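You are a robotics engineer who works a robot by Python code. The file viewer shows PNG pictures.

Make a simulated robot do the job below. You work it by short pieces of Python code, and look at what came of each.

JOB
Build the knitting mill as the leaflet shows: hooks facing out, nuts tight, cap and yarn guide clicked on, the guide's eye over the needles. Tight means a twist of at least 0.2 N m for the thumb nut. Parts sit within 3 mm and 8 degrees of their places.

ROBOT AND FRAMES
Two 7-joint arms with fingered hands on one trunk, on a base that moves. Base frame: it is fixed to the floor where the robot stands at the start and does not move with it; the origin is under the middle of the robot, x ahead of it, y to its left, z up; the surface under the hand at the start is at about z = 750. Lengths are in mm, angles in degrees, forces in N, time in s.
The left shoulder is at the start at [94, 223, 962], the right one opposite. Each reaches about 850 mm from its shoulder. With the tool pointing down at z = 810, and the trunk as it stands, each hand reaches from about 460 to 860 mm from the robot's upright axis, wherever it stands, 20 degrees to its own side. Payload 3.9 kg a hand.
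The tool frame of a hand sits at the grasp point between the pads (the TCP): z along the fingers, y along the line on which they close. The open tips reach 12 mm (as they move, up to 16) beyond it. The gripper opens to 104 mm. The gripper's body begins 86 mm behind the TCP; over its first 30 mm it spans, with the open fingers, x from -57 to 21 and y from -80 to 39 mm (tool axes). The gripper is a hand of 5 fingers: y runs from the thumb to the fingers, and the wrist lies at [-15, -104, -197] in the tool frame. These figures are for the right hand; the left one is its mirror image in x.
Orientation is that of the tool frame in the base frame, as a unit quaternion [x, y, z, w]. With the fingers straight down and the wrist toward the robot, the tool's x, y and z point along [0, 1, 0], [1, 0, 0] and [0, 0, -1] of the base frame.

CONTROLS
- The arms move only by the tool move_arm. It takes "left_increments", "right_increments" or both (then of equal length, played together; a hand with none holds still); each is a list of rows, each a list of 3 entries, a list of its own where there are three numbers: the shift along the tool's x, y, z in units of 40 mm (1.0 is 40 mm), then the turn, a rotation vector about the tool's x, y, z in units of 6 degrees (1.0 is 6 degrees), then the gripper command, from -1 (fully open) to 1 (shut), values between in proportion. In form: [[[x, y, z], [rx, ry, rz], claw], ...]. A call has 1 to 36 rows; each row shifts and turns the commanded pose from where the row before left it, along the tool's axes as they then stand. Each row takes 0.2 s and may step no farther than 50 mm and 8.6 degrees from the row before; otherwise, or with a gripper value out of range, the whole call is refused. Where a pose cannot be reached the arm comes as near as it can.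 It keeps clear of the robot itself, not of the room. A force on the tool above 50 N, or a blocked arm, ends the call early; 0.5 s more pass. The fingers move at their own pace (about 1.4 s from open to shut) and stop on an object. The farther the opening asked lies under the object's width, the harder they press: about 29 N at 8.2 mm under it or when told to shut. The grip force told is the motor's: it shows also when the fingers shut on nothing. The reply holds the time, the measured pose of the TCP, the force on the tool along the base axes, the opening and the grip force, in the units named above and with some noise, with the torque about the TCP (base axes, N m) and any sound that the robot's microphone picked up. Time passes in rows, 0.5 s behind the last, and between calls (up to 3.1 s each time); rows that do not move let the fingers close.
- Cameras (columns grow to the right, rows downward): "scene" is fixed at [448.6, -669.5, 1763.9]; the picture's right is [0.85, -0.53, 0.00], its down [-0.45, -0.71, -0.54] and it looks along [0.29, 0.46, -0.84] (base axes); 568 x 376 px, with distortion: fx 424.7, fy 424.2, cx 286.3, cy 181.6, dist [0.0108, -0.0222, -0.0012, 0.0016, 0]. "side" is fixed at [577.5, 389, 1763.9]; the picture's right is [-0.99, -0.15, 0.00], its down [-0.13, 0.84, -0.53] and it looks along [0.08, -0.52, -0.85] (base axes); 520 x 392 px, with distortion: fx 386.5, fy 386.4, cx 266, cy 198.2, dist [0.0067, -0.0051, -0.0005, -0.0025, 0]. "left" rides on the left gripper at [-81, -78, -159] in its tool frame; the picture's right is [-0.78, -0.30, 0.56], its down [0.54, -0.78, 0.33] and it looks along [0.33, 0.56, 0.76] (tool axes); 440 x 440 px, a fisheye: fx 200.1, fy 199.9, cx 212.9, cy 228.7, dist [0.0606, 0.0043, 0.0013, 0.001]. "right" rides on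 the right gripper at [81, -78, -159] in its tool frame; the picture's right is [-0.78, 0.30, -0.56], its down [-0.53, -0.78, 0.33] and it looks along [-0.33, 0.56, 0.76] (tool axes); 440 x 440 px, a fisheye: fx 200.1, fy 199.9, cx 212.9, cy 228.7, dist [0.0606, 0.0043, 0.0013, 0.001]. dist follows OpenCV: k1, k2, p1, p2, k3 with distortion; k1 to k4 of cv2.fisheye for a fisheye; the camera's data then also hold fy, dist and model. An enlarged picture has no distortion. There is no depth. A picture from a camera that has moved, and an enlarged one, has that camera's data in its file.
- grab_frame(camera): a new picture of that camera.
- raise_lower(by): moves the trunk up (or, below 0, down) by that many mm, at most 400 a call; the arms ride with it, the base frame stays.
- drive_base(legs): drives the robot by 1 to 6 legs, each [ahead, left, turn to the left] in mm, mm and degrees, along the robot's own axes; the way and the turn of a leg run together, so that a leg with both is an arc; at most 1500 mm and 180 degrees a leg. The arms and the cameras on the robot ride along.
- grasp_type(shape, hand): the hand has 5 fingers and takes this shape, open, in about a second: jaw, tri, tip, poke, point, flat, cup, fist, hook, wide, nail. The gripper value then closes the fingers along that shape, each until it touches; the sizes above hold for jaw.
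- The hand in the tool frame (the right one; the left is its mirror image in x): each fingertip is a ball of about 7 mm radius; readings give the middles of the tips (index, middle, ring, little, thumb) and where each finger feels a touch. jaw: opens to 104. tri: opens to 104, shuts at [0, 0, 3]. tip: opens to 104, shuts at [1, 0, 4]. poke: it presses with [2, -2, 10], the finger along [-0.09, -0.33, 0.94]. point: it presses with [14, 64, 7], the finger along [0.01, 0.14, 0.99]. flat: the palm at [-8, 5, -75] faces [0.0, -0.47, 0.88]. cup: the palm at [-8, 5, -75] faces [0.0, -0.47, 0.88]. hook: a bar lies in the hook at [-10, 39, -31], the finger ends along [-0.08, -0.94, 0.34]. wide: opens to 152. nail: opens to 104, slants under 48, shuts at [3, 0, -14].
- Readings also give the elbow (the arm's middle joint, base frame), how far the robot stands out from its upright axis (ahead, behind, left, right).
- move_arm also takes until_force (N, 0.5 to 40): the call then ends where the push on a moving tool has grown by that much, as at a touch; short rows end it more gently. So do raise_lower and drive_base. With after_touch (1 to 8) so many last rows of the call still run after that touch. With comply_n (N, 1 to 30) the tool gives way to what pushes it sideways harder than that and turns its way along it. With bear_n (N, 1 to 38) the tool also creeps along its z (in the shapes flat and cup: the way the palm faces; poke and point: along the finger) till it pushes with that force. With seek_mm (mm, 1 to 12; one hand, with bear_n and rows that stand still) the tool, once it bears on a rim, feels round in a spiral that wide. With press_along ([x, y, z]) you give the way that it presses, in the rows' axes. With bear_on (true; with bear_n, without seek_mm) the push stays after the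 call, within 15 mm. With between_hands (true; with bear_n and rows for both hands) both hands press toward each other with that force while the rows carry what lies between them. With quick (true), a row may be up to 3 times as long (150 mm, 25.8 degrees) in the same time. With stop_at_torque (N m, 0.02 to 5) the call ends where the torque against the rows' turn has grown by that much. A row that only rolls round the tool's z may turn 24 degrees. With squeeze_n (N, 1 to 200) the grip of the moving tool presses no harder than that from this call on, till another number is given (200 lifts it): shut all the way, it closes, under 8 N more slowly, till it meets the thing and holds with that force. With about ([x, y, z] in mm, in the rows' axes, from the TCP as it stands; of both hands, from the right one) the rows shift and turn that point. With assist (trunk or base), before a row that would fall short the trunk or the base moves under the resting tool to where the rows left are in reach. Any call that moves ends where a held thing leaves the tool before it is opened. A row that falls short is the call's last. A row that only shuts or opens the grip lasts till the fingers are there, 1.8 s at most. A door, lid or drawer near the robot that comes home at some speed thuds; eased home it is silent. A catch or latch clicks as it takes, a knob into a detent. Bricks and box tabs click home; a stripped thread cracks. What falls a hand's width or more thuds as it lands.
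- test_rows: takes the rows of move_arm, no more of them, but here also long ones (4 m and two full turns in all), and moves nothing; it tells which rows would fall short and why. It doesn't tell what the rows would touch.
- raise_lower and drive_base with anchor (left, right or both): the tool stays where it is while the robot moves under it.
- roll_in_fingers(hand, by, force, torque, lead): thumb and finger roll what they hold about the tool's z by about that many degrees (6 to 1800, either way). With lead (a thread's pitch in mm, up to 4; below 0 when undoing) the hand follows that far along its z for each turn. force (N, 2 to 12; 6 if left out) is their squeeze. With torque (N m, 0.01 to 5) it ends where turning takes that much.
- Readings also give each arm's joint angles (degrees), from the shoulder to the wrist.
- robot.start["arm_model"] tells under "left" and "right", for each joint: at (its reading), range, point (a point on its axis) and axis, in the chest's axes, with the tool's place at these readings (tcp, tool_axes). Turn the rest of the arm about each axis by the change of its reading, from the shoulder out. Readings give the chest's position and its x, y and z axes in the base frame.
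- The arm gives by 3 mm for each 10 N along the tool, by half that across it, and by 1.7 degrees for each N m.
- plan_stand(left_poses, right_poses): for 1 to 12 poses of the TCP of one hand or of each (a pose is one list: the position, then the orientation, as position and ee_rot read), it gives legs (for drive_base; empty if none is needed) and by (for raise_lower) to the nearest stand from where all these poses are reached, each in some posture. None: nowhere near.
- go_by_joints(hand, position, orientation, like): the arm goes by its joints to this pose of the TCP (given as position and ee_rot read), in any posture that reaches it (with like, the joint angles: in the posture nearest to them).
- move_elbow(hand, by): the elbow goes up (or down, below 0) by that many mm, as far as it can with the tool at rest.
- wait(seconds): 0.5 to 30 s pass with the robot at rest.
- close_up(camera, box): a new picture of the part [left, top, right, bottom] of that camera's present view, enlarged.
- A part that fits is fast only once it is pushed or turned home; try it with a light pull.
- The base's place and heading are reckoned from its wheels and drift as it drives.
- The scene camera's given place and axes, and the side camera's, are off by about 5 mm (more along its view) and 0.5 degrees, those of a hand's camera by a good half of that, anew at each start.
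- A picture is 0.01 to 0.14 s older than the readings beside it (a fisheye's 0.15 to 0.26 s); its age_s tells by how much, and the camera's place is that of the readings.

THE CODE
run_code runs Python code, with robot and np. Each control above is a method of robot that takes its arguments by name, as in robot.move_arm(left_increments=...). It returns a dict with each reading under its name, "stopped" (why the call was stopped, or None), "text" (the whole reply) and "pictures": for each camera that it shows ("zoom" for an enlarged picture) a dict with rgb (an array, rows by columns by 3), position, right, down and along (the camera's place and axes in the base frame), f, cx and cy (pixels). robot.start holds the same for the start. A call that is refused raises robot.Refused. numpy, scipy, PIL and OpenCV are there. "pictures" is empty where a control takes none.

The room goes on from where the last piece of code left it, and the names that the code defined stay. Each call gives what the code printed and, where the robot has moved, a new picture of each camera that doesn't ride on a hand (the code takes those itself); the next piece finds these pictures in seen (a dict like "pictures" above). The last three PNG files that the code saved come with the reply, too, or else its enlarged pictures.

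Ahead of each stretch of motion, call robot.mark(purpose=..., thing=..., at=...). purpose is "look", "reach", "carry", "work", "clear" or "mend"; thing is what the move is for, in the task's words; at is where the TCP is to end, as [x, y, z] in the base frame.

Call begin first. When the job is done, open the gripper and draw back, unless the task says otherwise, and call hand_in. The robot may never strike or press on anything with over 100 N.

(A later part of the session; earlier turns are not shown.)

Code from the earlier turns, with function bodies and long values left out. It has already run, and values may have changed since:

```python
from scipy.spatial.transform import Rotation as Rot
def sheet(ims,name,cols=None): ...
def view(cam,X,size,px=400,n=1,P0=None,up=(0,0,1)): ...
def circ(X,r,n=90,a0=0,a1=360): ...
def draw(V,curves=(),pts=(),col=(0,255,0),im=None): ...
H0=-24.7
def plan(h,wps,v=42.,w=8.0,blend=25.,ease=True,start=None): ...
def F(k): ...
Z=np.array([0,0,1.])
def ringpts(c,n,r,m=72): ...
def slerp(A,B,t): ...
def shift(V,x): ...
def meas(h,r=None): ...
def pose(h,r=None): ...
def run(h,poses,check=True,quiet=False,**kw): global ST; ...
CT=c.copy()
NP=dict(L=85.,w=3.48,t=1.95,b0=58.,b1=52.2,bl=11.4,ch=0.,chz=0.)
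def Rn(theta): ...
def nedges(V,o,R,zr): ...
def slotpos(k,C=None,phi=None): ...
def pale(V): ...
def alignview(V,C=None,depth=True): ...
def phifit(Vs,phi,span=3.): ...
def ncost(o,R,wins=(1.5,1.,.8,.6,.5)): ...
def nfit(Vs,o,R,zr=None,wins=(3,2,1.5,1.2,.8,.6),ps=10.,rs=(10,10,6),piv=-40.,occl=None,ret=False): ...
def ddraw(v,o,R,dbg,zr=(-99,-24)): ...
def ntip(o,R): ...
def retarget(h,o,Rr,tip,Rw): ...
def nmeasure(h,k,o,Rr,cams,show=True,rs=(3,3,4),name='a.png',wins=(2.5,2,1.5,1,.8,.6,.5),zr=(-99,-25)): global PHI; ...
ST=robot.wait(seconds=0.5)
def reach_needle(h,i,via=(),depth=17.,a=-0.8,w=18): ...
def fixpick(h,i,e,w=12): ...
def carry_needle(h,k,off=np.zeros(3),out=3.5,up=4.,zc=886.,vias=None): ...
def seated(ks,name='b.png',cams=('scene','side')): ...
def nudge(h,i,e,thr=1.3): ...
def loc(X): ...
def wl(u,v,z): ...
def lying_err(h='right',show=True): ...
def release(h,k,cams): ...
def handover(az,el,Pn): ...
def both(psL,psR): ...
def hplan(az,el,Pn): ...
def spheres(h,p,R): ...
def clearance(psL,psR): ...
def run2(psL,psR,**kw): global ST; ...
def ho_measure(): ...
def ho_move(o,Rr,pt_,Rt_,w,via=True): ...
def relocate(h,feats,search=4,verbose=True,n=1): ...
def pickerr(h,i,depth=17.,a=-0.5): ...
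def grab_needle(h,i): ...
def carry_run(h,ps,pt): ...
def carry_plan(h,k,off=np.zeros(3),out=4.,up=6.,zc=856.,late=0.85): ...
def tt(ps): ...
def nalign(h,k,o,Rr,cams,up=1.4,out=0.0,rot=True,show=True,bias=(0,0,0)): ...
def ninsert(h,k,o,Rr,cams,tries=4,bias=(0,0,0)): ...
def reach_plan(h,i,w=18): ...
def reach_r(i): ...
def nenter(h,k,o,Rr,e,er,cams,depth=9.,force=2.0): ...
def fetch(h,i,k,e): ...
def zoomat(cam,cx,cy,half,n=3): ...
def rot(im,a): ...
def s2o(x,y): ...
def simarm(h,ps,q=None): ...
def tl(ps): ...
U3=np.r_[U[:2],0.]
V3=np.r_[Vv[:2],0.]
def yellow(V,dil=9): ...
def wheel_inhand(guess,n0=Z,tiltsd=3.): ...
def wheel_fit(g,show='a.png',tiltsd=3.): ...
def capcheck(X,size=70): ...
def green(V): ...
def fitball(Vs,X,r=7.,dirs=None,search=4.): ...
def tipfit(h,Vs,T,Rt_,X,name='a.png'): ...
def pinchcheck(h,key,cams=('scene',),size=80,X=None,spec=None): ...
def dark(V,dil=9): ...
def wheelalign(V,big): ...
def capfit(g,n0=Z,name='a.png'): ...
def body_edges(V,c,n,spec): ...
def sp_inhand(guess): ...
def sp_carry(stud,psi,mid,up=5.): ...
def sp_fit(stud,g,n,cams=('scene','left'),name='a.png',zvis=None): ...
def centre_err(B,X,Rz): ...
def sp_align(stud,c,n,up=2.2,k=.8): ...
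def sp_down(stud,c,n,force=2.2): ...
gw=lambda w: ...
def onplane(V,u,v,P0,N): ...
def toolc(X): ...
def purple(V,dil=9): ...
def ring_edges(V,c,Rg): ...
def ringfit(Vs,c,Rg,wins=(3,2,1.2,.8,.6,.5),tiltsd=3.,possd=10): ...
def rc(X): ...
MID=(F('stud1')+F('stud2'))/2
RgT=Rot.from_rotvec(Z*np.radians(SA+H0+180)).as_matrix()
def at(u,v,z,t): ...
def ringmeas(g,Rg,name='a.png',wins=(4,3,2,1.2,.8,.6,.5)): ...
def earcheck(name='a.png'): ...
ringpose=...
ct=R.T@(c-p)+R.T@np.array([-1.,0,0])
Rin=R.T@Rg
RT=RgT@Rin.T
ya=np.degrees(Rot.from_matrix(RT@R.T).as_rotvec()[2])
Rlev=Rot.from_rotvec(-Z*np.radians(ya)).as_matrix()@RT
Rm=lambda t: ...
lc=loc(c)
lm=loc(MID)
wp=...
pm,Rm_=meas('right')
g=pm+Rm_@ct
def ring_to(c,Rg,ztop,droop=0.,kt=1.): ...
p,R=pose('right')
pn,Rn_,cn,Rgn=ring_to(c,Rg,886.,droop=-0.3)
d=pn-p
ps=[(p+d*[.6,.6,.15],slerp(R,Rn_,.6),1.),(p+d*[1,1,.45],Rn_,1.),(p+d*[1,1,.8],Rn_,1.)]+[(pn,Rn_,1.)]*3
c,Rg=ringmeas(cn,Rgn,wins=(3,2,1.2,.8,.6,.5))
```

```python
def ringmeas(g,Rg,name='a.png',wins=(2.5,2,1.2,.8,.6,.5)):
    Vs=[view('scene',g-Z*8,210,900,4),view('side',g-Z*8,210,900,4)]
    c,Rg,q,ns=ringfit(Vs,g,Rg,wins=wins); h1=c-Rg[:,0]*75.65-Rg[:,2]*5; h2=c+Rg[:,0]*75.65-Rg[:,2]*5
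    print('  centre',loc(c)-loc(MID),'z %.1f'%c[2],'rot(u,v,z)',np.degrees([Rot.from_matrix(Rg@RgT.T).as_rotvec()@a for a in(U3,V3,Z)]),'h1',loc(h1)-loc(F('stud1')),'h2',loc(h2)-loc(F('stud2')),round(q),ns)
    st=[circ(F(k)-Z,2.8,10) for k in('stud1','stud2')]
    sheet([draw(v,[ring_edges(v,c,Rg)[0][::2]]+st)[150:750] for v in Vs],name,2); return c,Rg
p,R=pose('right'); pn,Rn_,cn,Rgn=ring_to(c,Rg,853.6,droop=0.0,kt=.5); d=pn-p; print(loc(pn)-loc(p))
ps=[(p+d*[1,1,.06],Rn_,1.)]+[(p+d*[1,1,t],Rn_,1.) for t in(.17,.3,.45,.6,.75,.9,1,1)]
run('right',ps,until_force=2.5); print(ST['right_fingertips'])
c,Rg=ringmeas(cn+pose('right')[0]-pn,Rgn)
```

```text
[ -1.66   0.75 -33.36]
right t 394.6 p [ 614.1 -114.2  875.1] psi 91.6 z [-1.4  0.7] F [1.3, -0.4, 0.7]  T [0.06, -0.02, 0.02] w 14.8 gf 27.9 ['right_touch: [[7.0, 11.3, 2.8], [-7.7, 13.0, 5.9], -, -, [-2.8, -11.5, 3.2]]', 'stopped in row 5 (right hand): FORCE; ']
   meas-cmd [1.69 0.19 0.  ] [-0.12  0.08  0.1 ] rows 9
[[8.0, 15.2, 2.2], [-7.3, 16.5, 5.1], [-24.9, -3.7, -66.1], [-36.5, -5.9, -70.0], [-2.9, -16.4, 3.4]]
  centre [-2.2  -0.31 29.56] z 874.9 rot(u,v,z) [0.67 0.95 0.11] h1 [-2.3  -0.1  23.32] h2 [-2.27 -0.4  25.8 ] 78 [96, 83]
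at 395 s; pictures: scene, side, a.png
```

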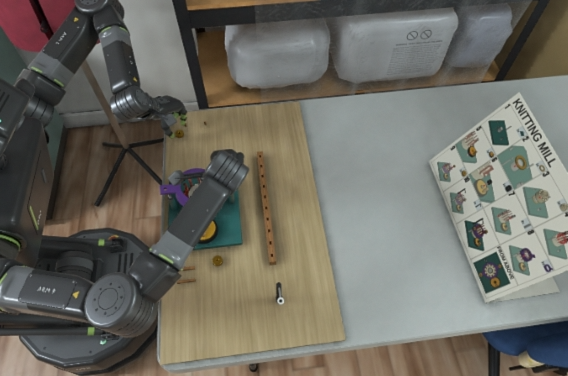

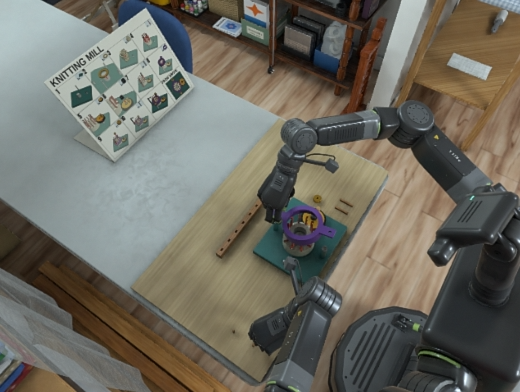

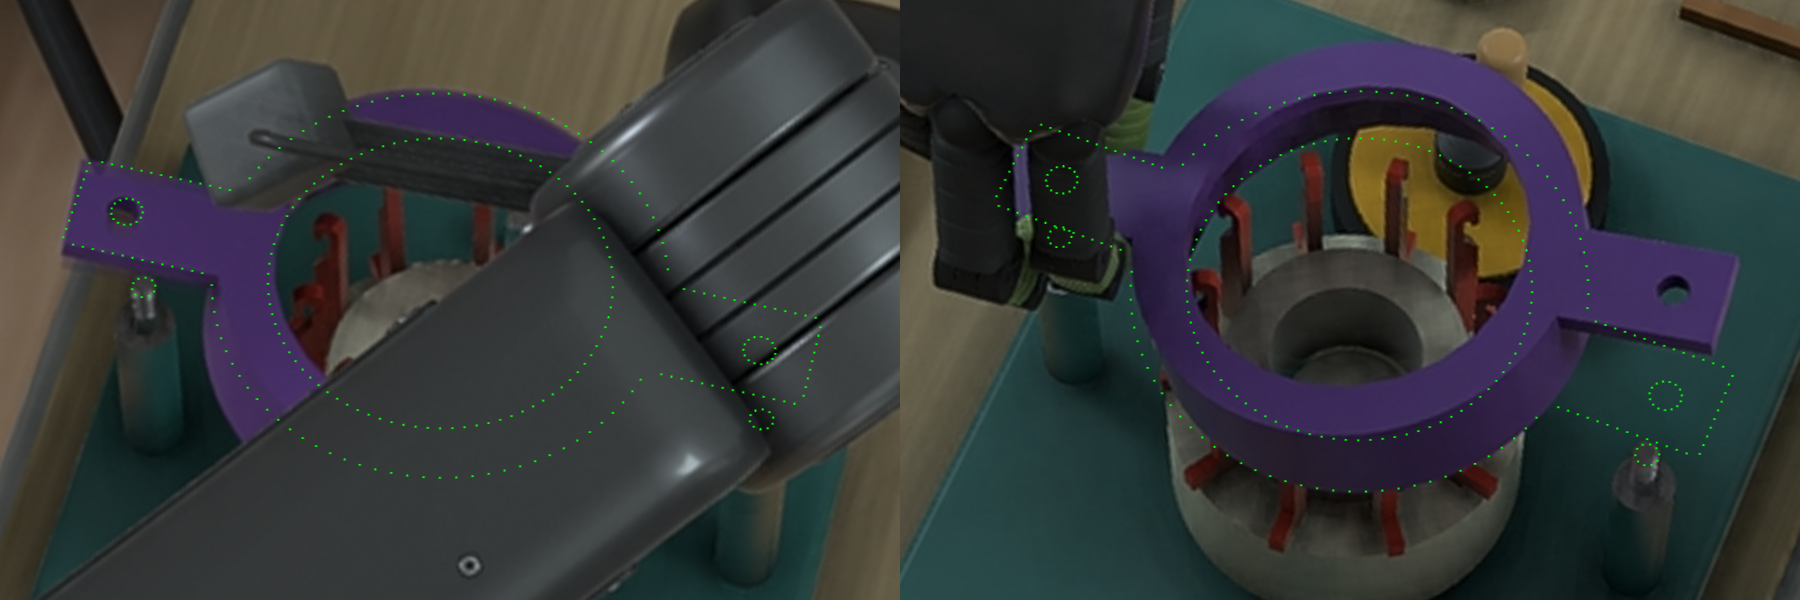

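```python
def ringsearch(p_guess,sags=(-2,2,5,8,11,14),name='a.png'):
    pm,Rm_=meas('right'); piv=pm+Rm_@np.array([0,0,3.6]); Vs=[view('scene',p_guess-Z*8,210,900,4),view('side',p_guess-Z*8,210,900,4)]; best=None
    for s in sags:
        for du,dv in((0,0),(2,0),(-2,0),(0,2.5),(0,-2.5)):
            Rg=Rot.from_rotvec(V3*np.radians(s)).as_matrix()@RgT; c=piv+Rg[:,0]*68+Rg[:,2]*2.5+U3*du+V3*dv
            o_=ringfit(Vs,c,Rg,wins=(4,3,2,1.2,.8,.6,.5),tiltsd=6)
            if best is None or o_[2]>best[2]: best=o_
    return ringmeas(best[0],best[1],name,wins=(1.2,.8,.6,.5))
c,Rg=ringsearch(c+Z*8)
# needle tops
Vs=[view(cm,CT+Z*30,130,780,3) for cm in('side','scene','right')]
ims=[]
for v in Vs:
    cur=[nedges(v,slotpos(k)[0]+Z*57.7,Rn(slotpos(k)[1]),(-20,1))[0][::3] for k in range(-4,6)]
    ims.append(draw(v,cur+[ringpts(c-Rg[:,2]*5,Rg[:,2],40)[0]]))
sheet(ims[:1]+ims[2:],'b.png')
for k in range(-4,6):
    S_,th=slotpos(k); tp=np.r_[CT[:2],875.7]+Rn(th)[:,0]*37.; l=Rg.T@(tp-c); print(k,round(th),'r in ring %.1f'%np.linalg.norm(l[:2]),'below top %.1f'%-l[2])
```

```text
centre [ 1.58 -7.37 40.68] z 886.0 rot(u,v,z) [-1.01  9.67 -0.54] h1 [-0.34 -8.28 23.07] h2 [ 1.83 -6.62 48.44] 207 [104, 287]
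-4 -233 r in ring 43.3 below top 13.5
-3 -197 r in ring 39.2 below top 16.0
-2 -161 r in ring 34.1 below top 16.3
-1 -125 r in ring 30.1 below top 14.3
0 -89 r in ring 29.0 below top 10.7
1 -53 r in ring 31.2 below top 7.0
2 -17 r in ring 35.6 below top 4.5
3 19 r in ring 40.4 below top 4.1
4 55 r in ring 43.9 below top 6.1
5 91 r in ring 45.0 below top 9.7
at 395 s; pictures: a.png, b.png
```

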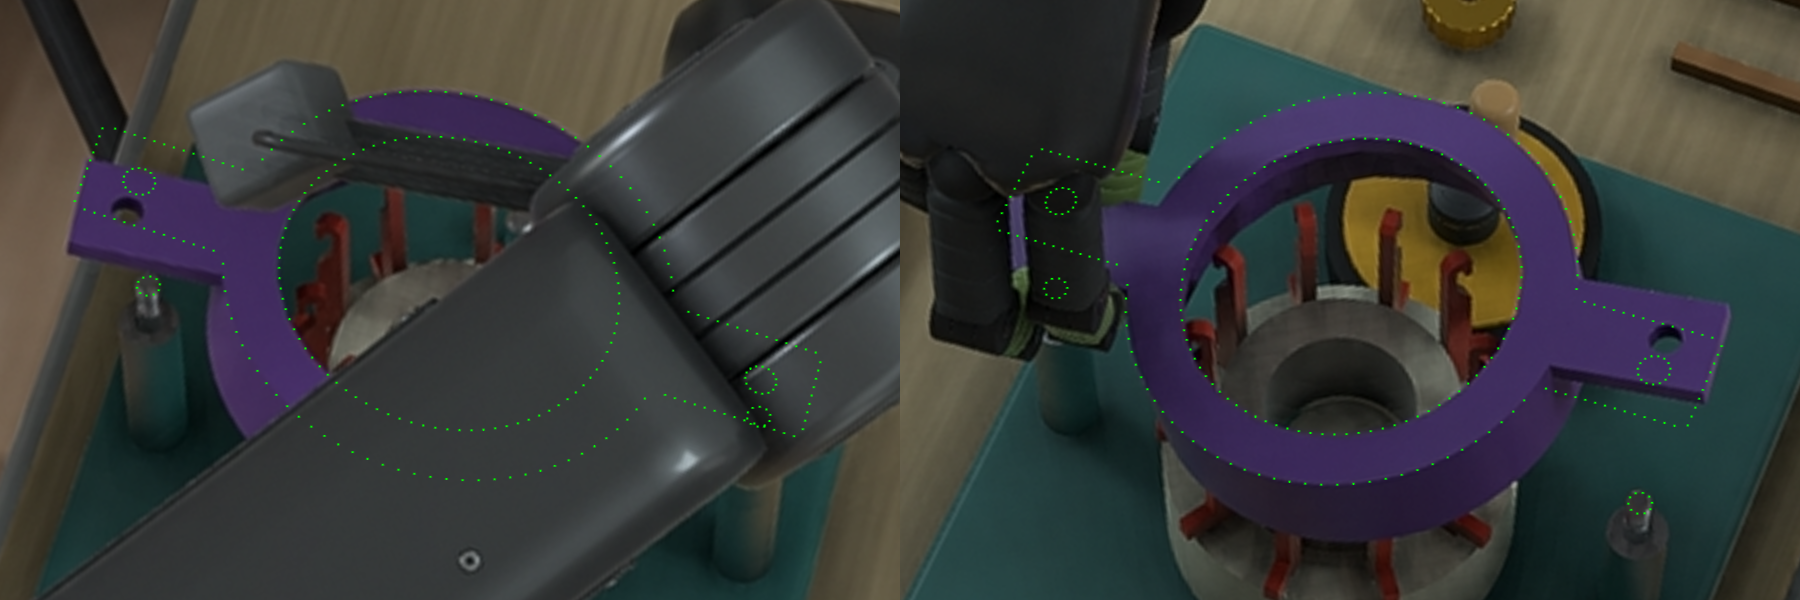

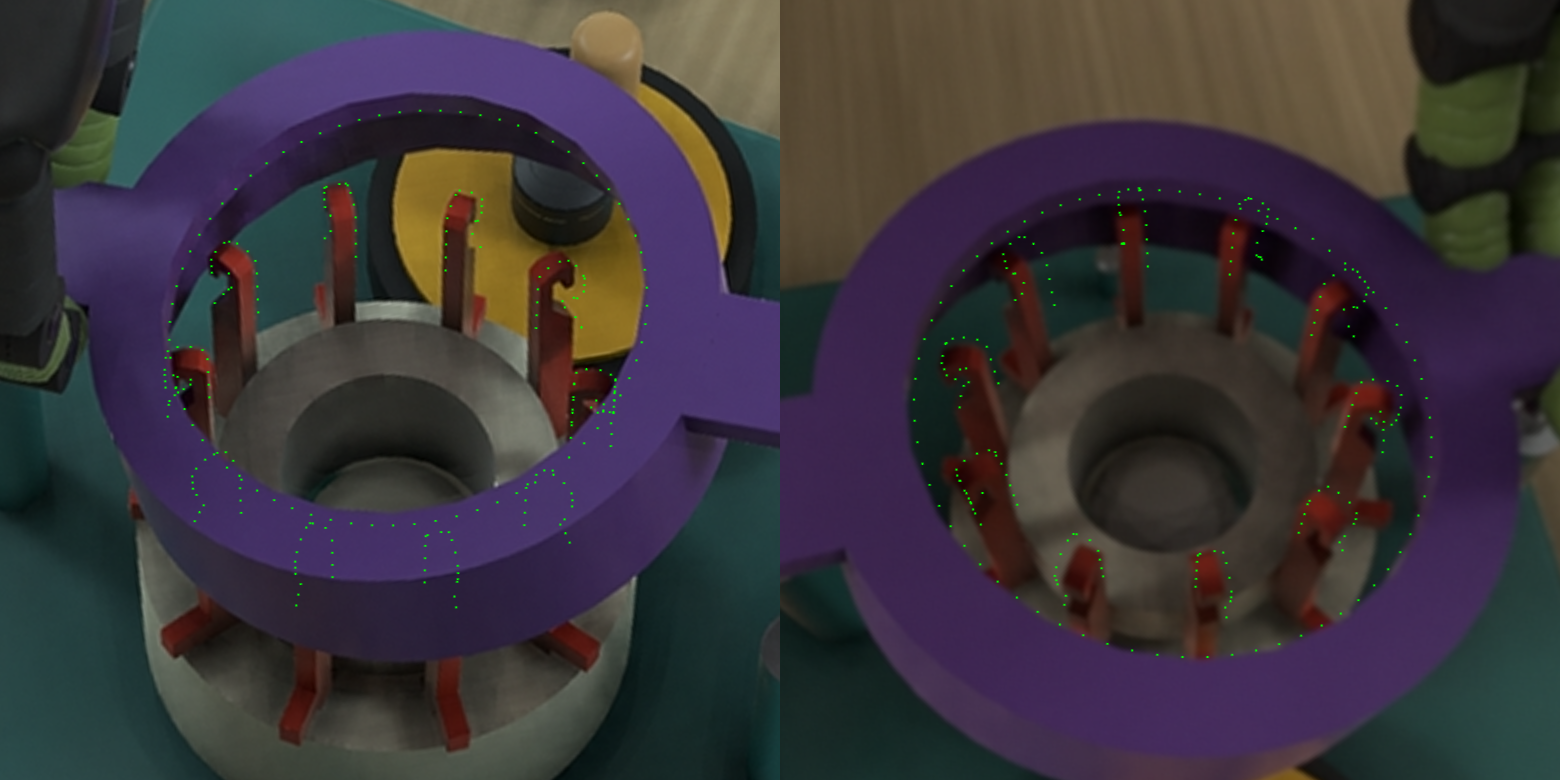

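```python
def ringsearch(cg,sags=(-2,2,5,8,11),yaws=(-3,0,3,6,9),name='a.png'):
    pm,Rm_=meas('right'); piv=pm+Rm_@np.array([0,0,3.6]); Vs=[view('scene',cg-Z*8,210,900,4),view('side',cg-Z*8,210,900,4)]; best=None
    for s in sags:
        for yw in yaws:
            Rg=Rot.from_rotvec(Z*np.radians(yw)).as_matrix()@Rot.from_rotvec(V3*np.radians(s)).as_matrix()@RgT; c=piv+Rg[:,0]*68+Rg[:,2]*2.5
            o_=ringfit(Vs,c,Rg,wins=(5,4,3,2,1.2,.8,.6,.5),tiltsd=6)
            if best is None or o_[2]>best[2]: best=o_
    return ringmeas(best[0],best[1],name,wins=(1.2,.8,.6,.5))
c,Rg=ringsearch(c,sags=(6,9,12),yaws=(2,4,6,8))
for k in range(-4,6):
    S_,th=slotpos(k); tp=np.r_[CT[:2],875.7]+Rn(th)[:,0]*37.; l=Rg.T@(tp-c); print(k,round(th),'r in ring %.1f'%np.linalg.norm(l[:2]),'below top %.1f'%-l[2])
print(NP)
sheet([view(cm,pose('right')[0]-Z*4,60,600,3) for cm in('side','right')],'b.png')
```

```text
centre [ 1.59 -7.39 40.63] z 886.0 rot(u,v,z) [-0.36  9.61  5.83] h1 [-0.69  0.14 23.08] h2 [  2.2  -15.07  48.32] 309 [173, 366]
-4 -233 r in ring 43.3 below top 13.4
-3 -197 r in ring 39.2 below top 15.9
-2 -161 r in ring 34.2 below top 16.2
-1 -125 r in ring 30.2 below top 14.2
0 -89 r in ring 29.0 below top 10.6
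1 -53 r in ring 31.2 below top 6.9
2 -17 r in ring 35.6 below top 4.5
3 19 r in ring 40.4 below top 4.2
4 55 r in ring 43.9 below top 6.2
5 91 r in ring 45.0 below top 9.7
{'L': 85.7, 'w': 3.4, 't': 1.88, 'b0': 57.75, 'b1': 52.2, 'bl': 11.3, 'ch': 1.25, 'chz': 2.2, 'cht': 0.0}
at 395 s; pictures: a.png, b.png
```

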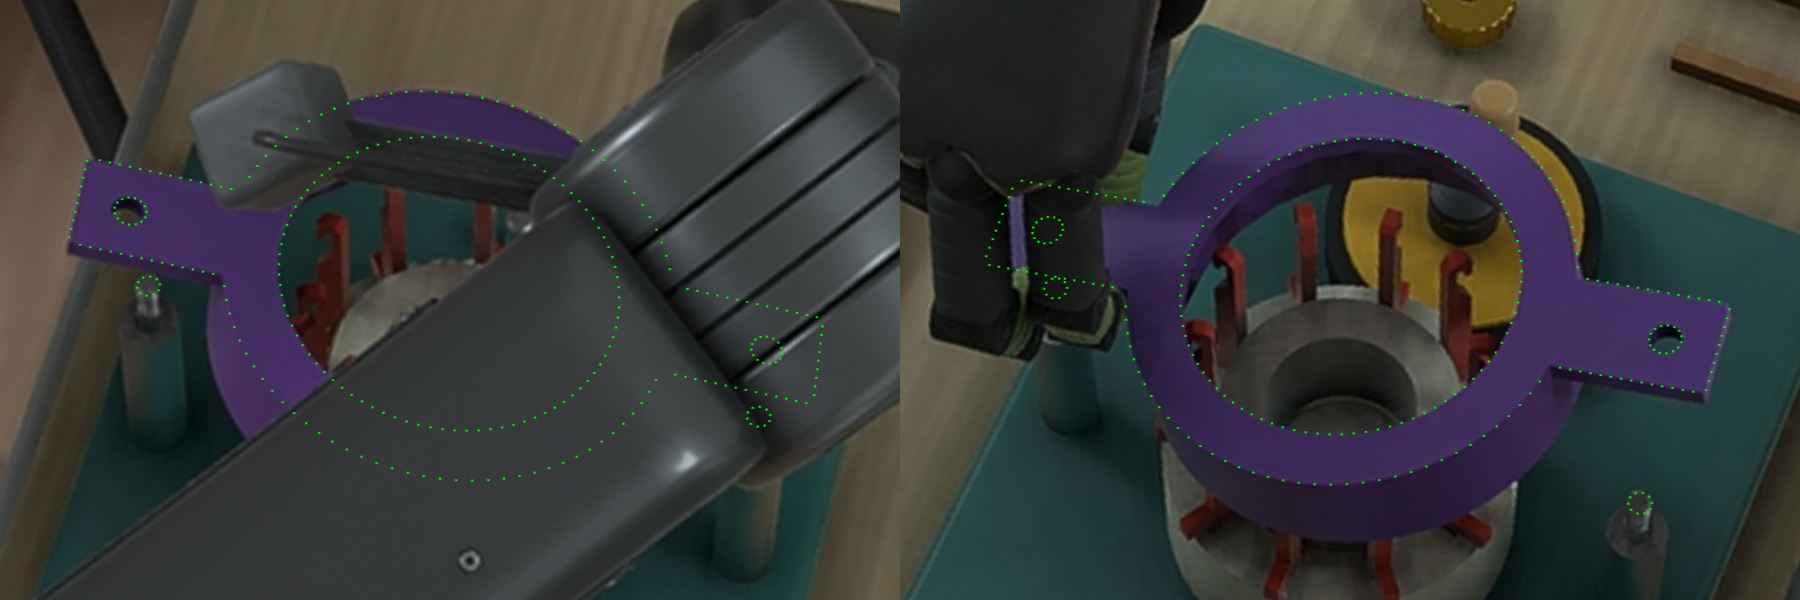

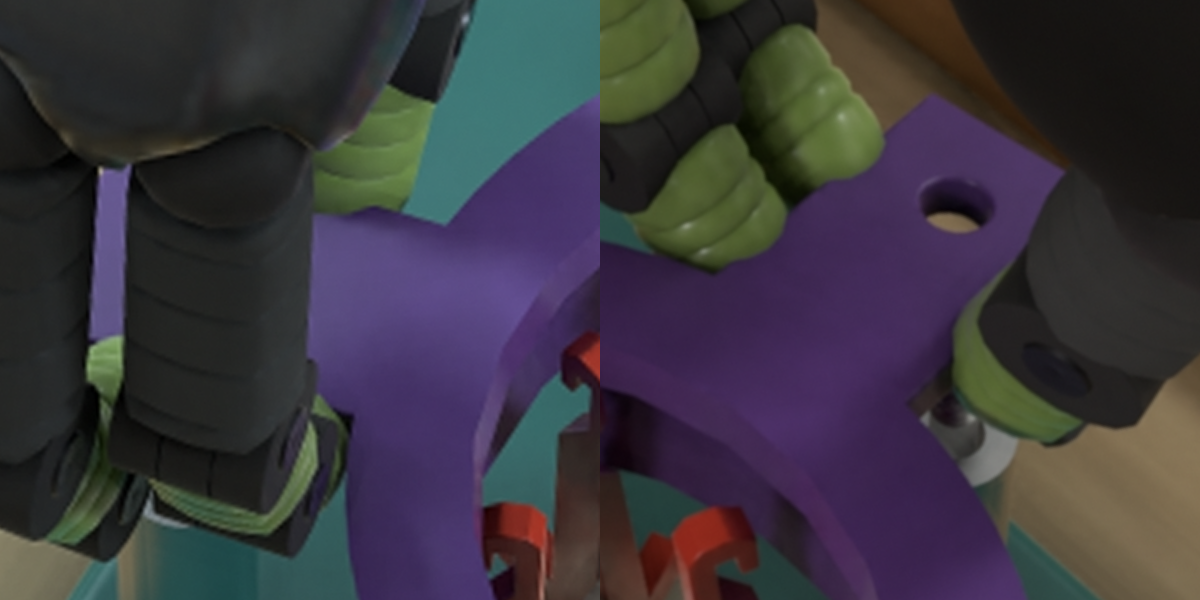

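```python
p,R=pose('right'); robot.mark(purpose='mend',thing='cam ring',at=(p+Z*11).tolist())
run('right',[(p+Z*d,R,1.) for d in(3.5,7.5,11,11,11)]); print(ST['right_fingertips'])
c,Rg=ringsearch(c,sags=(-2,1,4,7),yaws=(-2,1,4,6))
```

```text
right t 395.8 p [ 613.8 -114.3  885.2] psi 91.5 z [-1.4  0.7] F [-0.5, -0.1, -0.9] [-0.01, 0.19, -0.74] T [-0.02, -0.05, -0.02] w 15.7 gf 27.8 ['right_touch: [[7.1, 12.2, 4.5], [-8.8, 11.5, 3.6], -, -, [-1.1, -12.0, 2.8]]']
   meas-cmd [ 1.39  0.09 -0.9 ] [-0.12  0.08 -0.01] rows 5
[[6.4, 15.1, 4.5], [-8.2, 16.0, 4.2], [-24.9, -3.7, -66.1], [-36.5, -5.9, -70.0], [-1.1, -16.4, 3.3]]
  centre [-0.42 -3.33 43.33] z 888.6 rot(u,v,z) [-0.26  2.26  2.64] h1 [-0.75  0.12 35.35] h2 [-0.47 -6.82 41.31] 299 [170, 391]
at 396 s; pictures: scene, side, a.png
```

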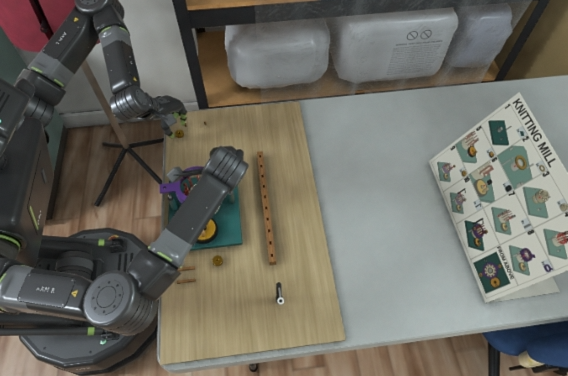

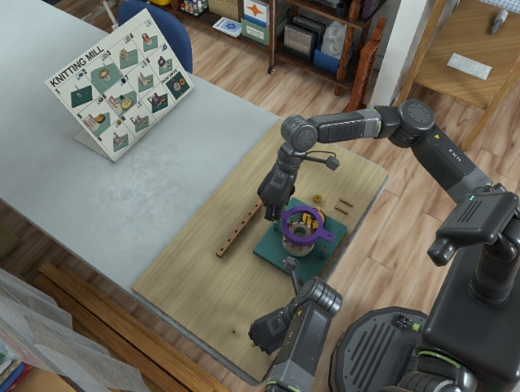

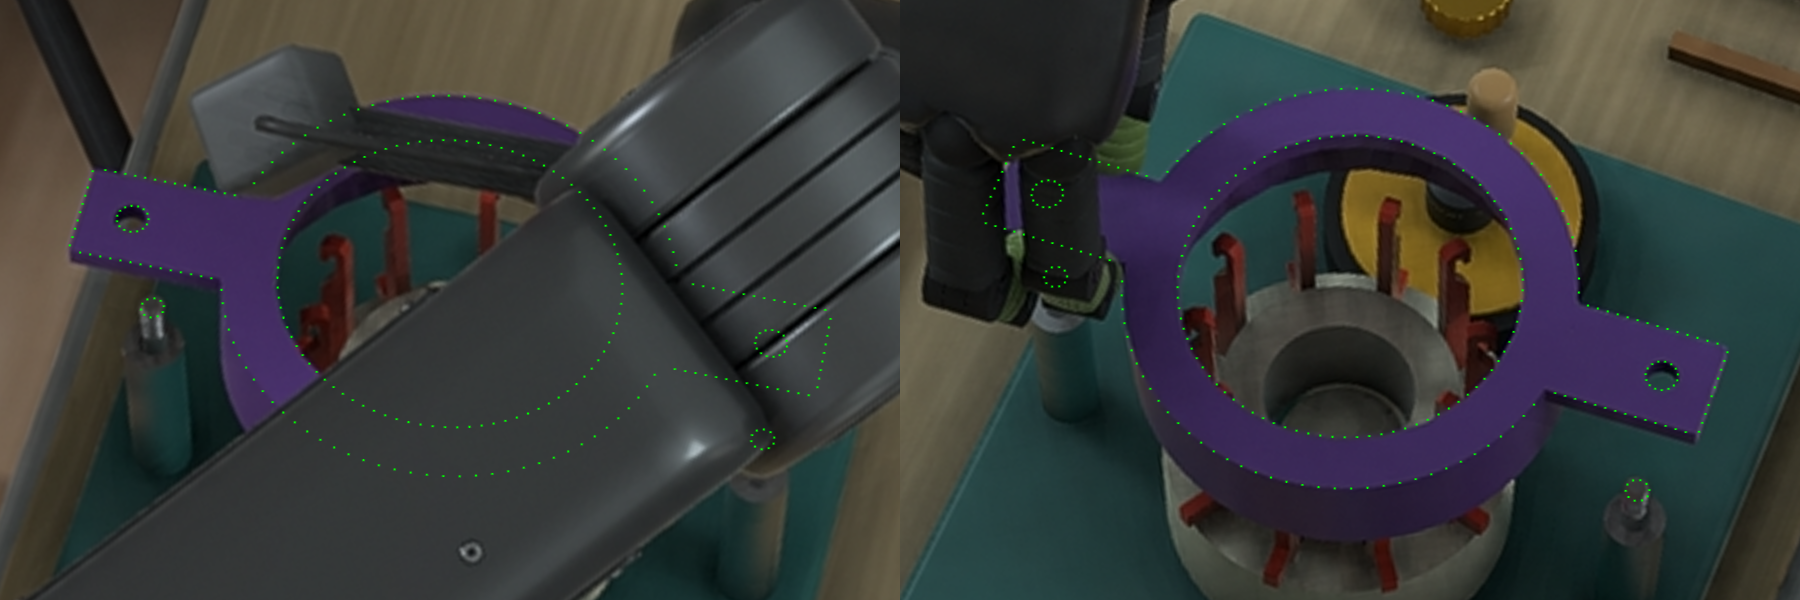

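```python
def ring_to(c,Rg,ztop,droop=0.,kt=1.,ctr=None):
    p,R=pose('right'); Rw=Rot.from_rotvec(V3*np.radians(-droop)).as_matrix()@RgT
    rv=Rot.from_matrix(Rw@Rg.T).as_rotvec(); rv[:2]*=kt; dR=Rot.from_rotvec(rv).as_matrix(); cn=np.r_[(MID if ctr is None else ctr)[:2],ztop]
    return cn+dR@(p-c),dR@R,cn,dR@Rg
Vs=[]
for cm in('side','scene','right'):
    v=view(cm,CT+Z*25,130,900,3)
    if cm=='right':
        v=shift(v,relocate('right',['wheel','stud2','cap','cylon'],search=4,verbose=False)[0])
    w_,d,q=alignview(v,depth=cm=='right'); print(cm,d,round(q,2)); Vs.append(w_ if cm=='right' else v)
ims=[v['rgb'] for v in Vs]
for k in range(-4,6):
    S_,th=slotpos(k); o=S_+Z*57.7
    try:
        o1,R1,inf=nfit(Vs,o,Rn(th),zr=[(-35,1)]*3,rs=(2,2,2),ps=.3,piv=-70,wins=(2,1.5,1,.8,.6))
        print(k,round(th),'top out/tang/up',Rn(th).T@(o1-o),'q %.2f'%inf['q'],inf['n']); ims=[draw(v,[nedges(v,o1,R1,(-25,1))[0][::2]],im=im) for v,im in zip(Vs,ims)]
    except Exception as ex_: print(k,'?',ex_)
sheet([ims[0],ims[2]],'b.png')
```

```text
side [ 0.08 -0.24  0.12] 0.3
scene [-0.   -0.01 -0.01] 0.04
right [-0.16 -0.    0.09] 0.05
-4 -233 top out/tang/up [-0.81  2.39 -0.01] q 0.28 [0, 31, 27]
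-3 -197 top out/tang/up [-0.79  0.73 -0.37] q 0.30 [5, 34, 27]
-2 -161 top out/tang/up [-0.39  0.46 -0.53] q 0.33 [35, 39, 45]
-1 -125 top out/tang/up [-0.17  2.5  -0.16] q 0.28 [42, 0, 16]
0 -89 top out/tang/up [-0.62  0.31 -0.15] q 0.27 [37, 0, 17]
1 -53 top out/tang/up [ 0.19 -0.25 -0.16] q 0.29 [32, 0, 25]
2 -17 top out/tang/up [ 0.28  0.17 -0.35] q 0.35 [46, 0, 29]
3 19 top out/tang/up [-0.52  0.11  0.01] q 0.24 [37, 0, 22]
4 55 top out/tang/up [0.23 0.45 0.01] q 0.16 [7, 0, 25]
5 91 top out/tang/up [-0.61 -0.27 -0.03] q 0.23 [0, 18, 31]
at 396 s; pictures: b.png
```

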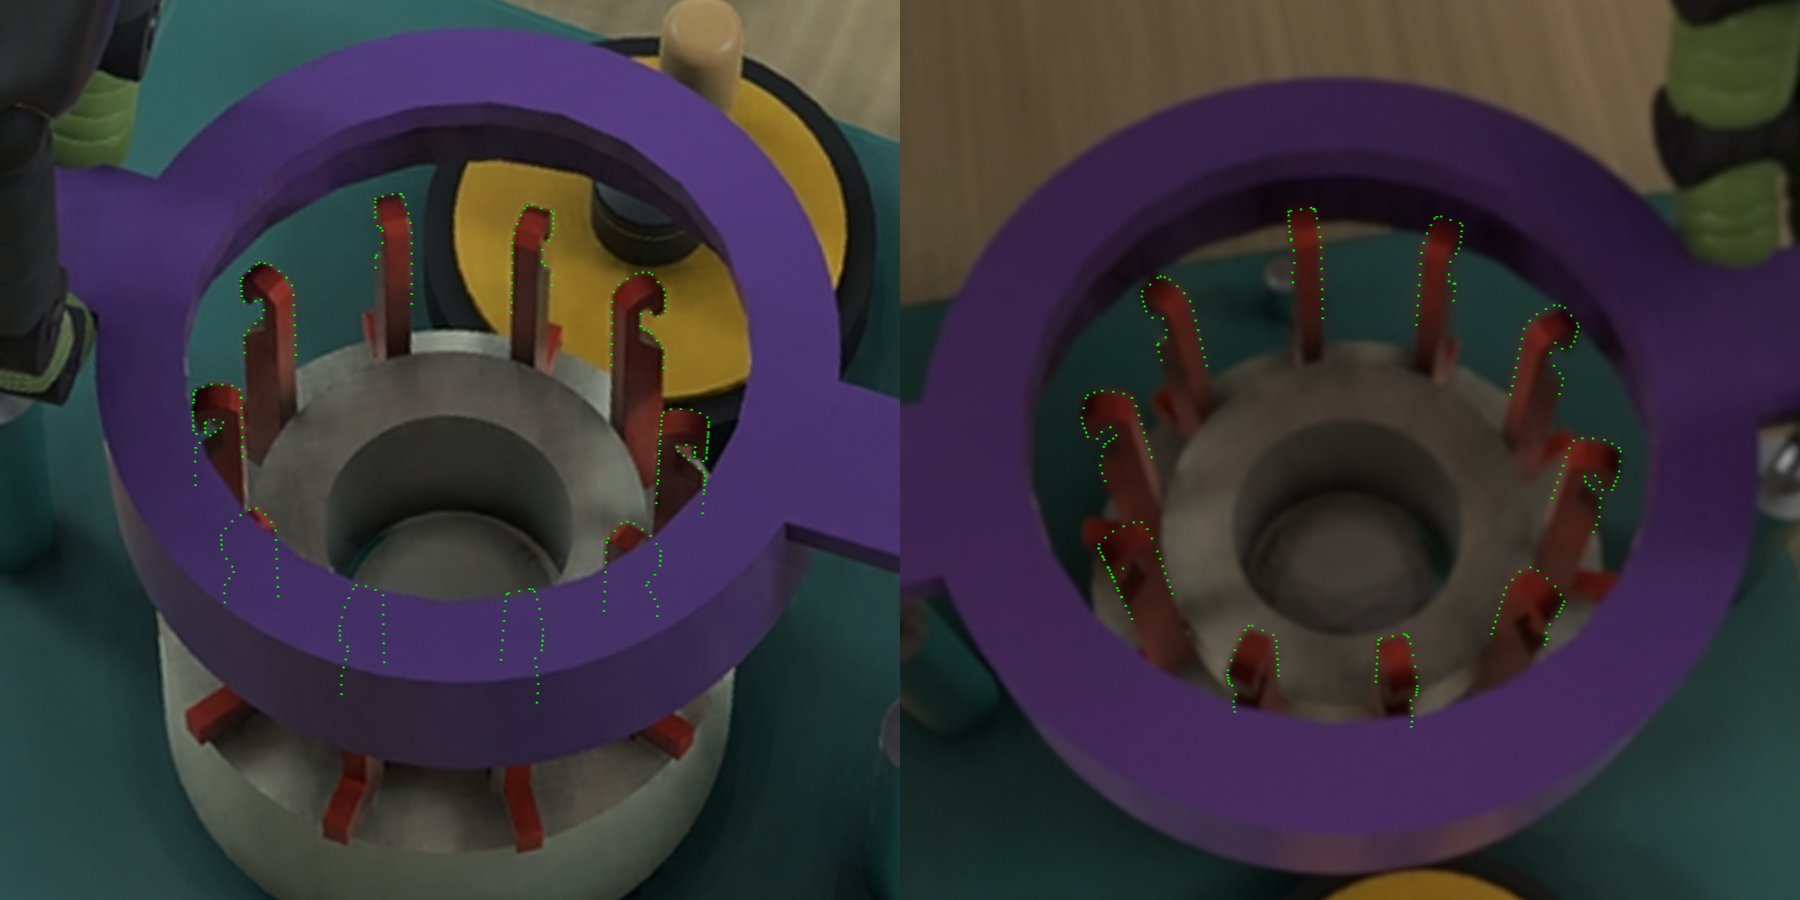

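```python
CC=CT+U3*.2
def ring_step(c,Rg,z,ctr,kt=1.,droop=0.):
    p,R=pose('right'); pn,Rn_,cn,Rgn=ring_to(c,Rg,z,droop=droop,kt=kt,ctr=ctr); d=pn-p; print('  move',loc(pn)-loc(p))
    ps=[(pn,Rn_,1.)]*3
    if np.linalg.norm(d)>2.5: ps=[(p+d*[.7,.7,.5],slerp(R,Rn_,.7),1.)]+ps
    run('right',ps,quiet=True); print('  F',ST.get('right_mean force'),ST['stopped'] or '')
    return ringmeas(cn,Rgn,wins=(3,2,1.2,.8,.6,.5))
c,Rg=ring_step(c,Rg,883.5,CC); print('vs cylinder',loc(c)-loc(CC))
```

```text
move [ 1.1   0.87 -2.64]
  F [0.15, -0.55, -1.03] 
  centre [-0.32  1.   38.24] z 883.6 rot(u,v,z) [ 0.15 -0.17 -0.02] h1 [-0.32  0.99 33.47] h2 [-0.3   1.04 33.01] 286 [149, 397]
vs cylinder [-0.97  0.53 45.37]
at 397 s; pictures: scene, side, a.png
```

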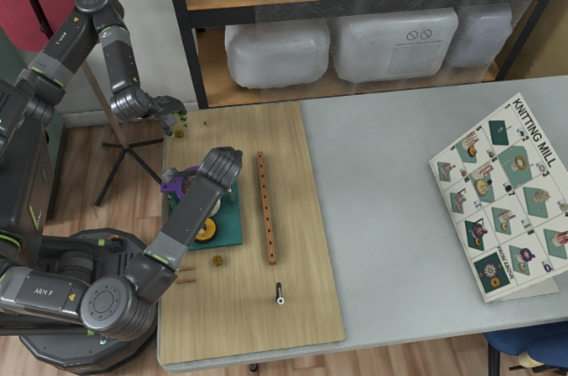

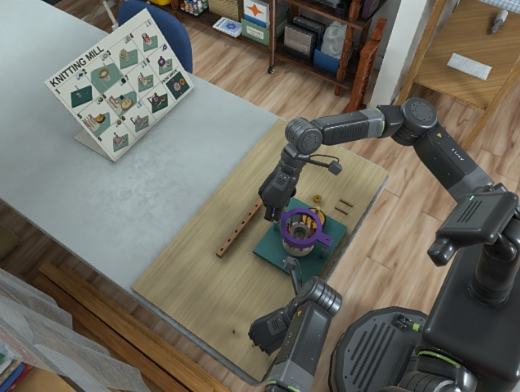

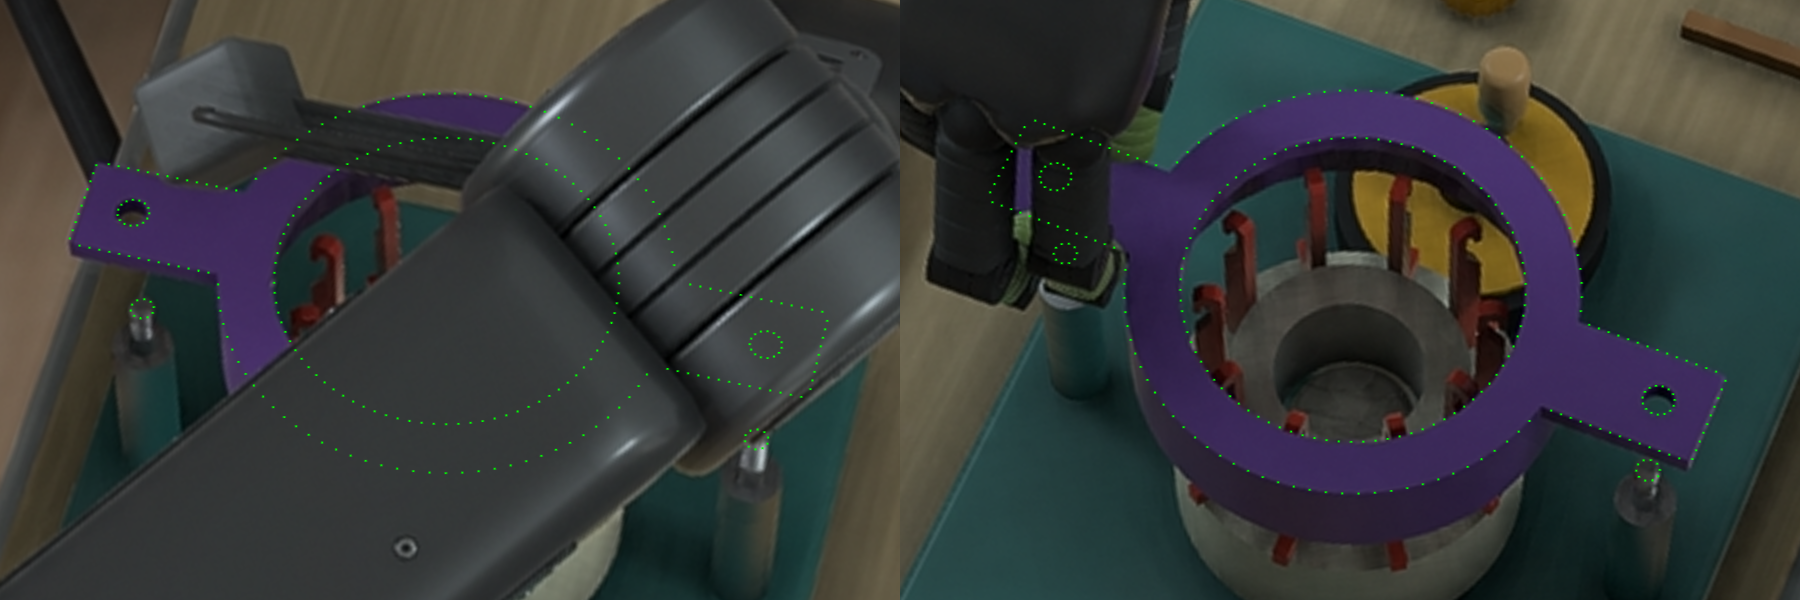

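```python
p,R=pose('right'); lat=U3*.9-V3*.4
robot.mark(purpose='carry',thing='cam ring',at=(p-Z*50).tolist())
run('right',[(p+lat-Z*d,R,1.) for d in(.6,1.6,2.6,3.6,4.6,5.6,6.4,6.4)],until_force=1.6); print(ST['right_fingertips'])
c,Rg=ringmeas(c+pose('right')[0]-p,Rg,wins=(4,3,2,1.2,.8,.6,.5)); print('vs cylinder',loc(c)-loc(CC))
```

```text
right t 398.6 p [ 615.4 -113.7  877.3] psi 89.0 z [0.6 0.1] F [-0.2, 0.0, -0.4]  T [-0.02, 0.01, 0.0] w 15.5 gf 28.0 ['right_touch: [[8.0, 11.0, 4.6], [-8.1, 11.8, 3.7], -, -, [1.4, -11.5, 2.7]]']
   meas-cmd [0.98 1.09 0.24] [-0.07  0.29  0.14] rows 8
[[8.2, 15.9, 3.6], [-8.7, 15.9, 3.2], [-24.9, -3.7, -66.1], [-36.5, -5.9, -70.0], [0.7, -16.6, 2.4]]
  centre [ 1.91 -1.12 26.47] z 871.8 rot(u,v,z) [-1.16  2.55 -2.27] h1 [ 1.54 -4.24 18.15] h2 [ 1.83  1.8  24.8 ] 218 [40, 393]
vs cylinder [ 1.26 -1.59 33.6 ]
at 399 s; pictures: scene, side, a.png
```

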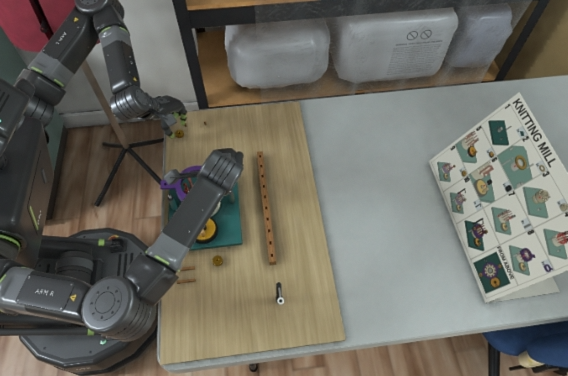

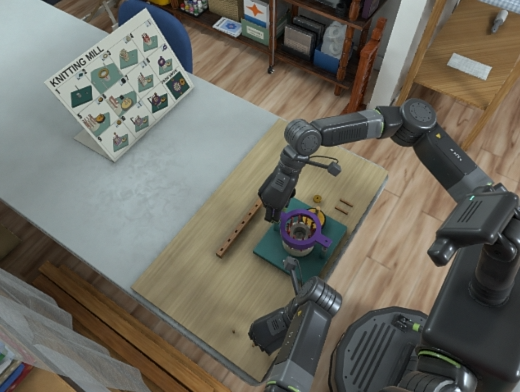

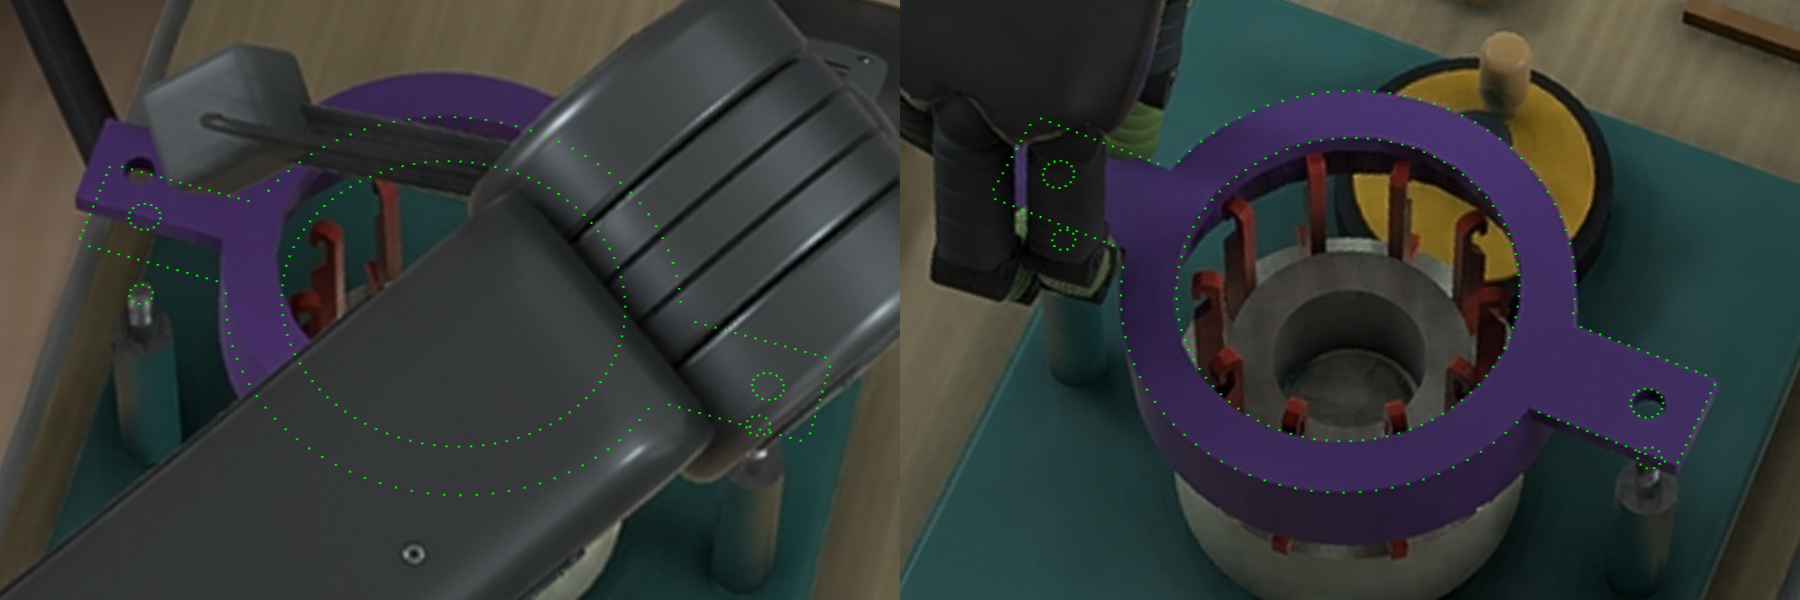

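```python
c,Rg=ringsearch(c+Z*7,sags=(0,2.5,5),yaws=(-6,-4,-2,0))
for k in range(-4,6):
    S_,th=slotpos(k); tp=np.r_[CT[:2],875.7]+Rn(th)[:,0]*37.; l=Rg.T@(tp-c); print(k,round(th),'r in ring %.1f'%np.linalg.norm(l[:2]),'below top %.1f'%-l[2])
sheet([view(cm,CT+Z*35,110,880,3) for cm in('side','right')],'b.png')
```

```text
centre [ 0.17  3.73 36.25] z 881.6 rot(u,v,z) [-0.01  3.33 -2.67] h1 [-0.35  0.21 26.87] h2 [ 0.1   7.26 35.64] 296 [154, 374]
-4 -233 r in ring 34.0 below top 7.2
-3 -197 r in ring 35.5 below top 7.9
-2 -161 r in ring 37.6 below top 7.9
-1 -125 r in ring 39.4 below top 7.0
0 -89 r in ring 40.3 below top 5.8
1 -53 r in ring 40.0 below top 4.5
2 -17 r in ring 38.6 below top 3.8
3 19 r in ring 36.6 below top 3.8
4 55 r in ring 34.7 below top 4.6
5 91 r in ring 33.7 below top 5.9
at 399 s; pictures: a.png, b.png
```

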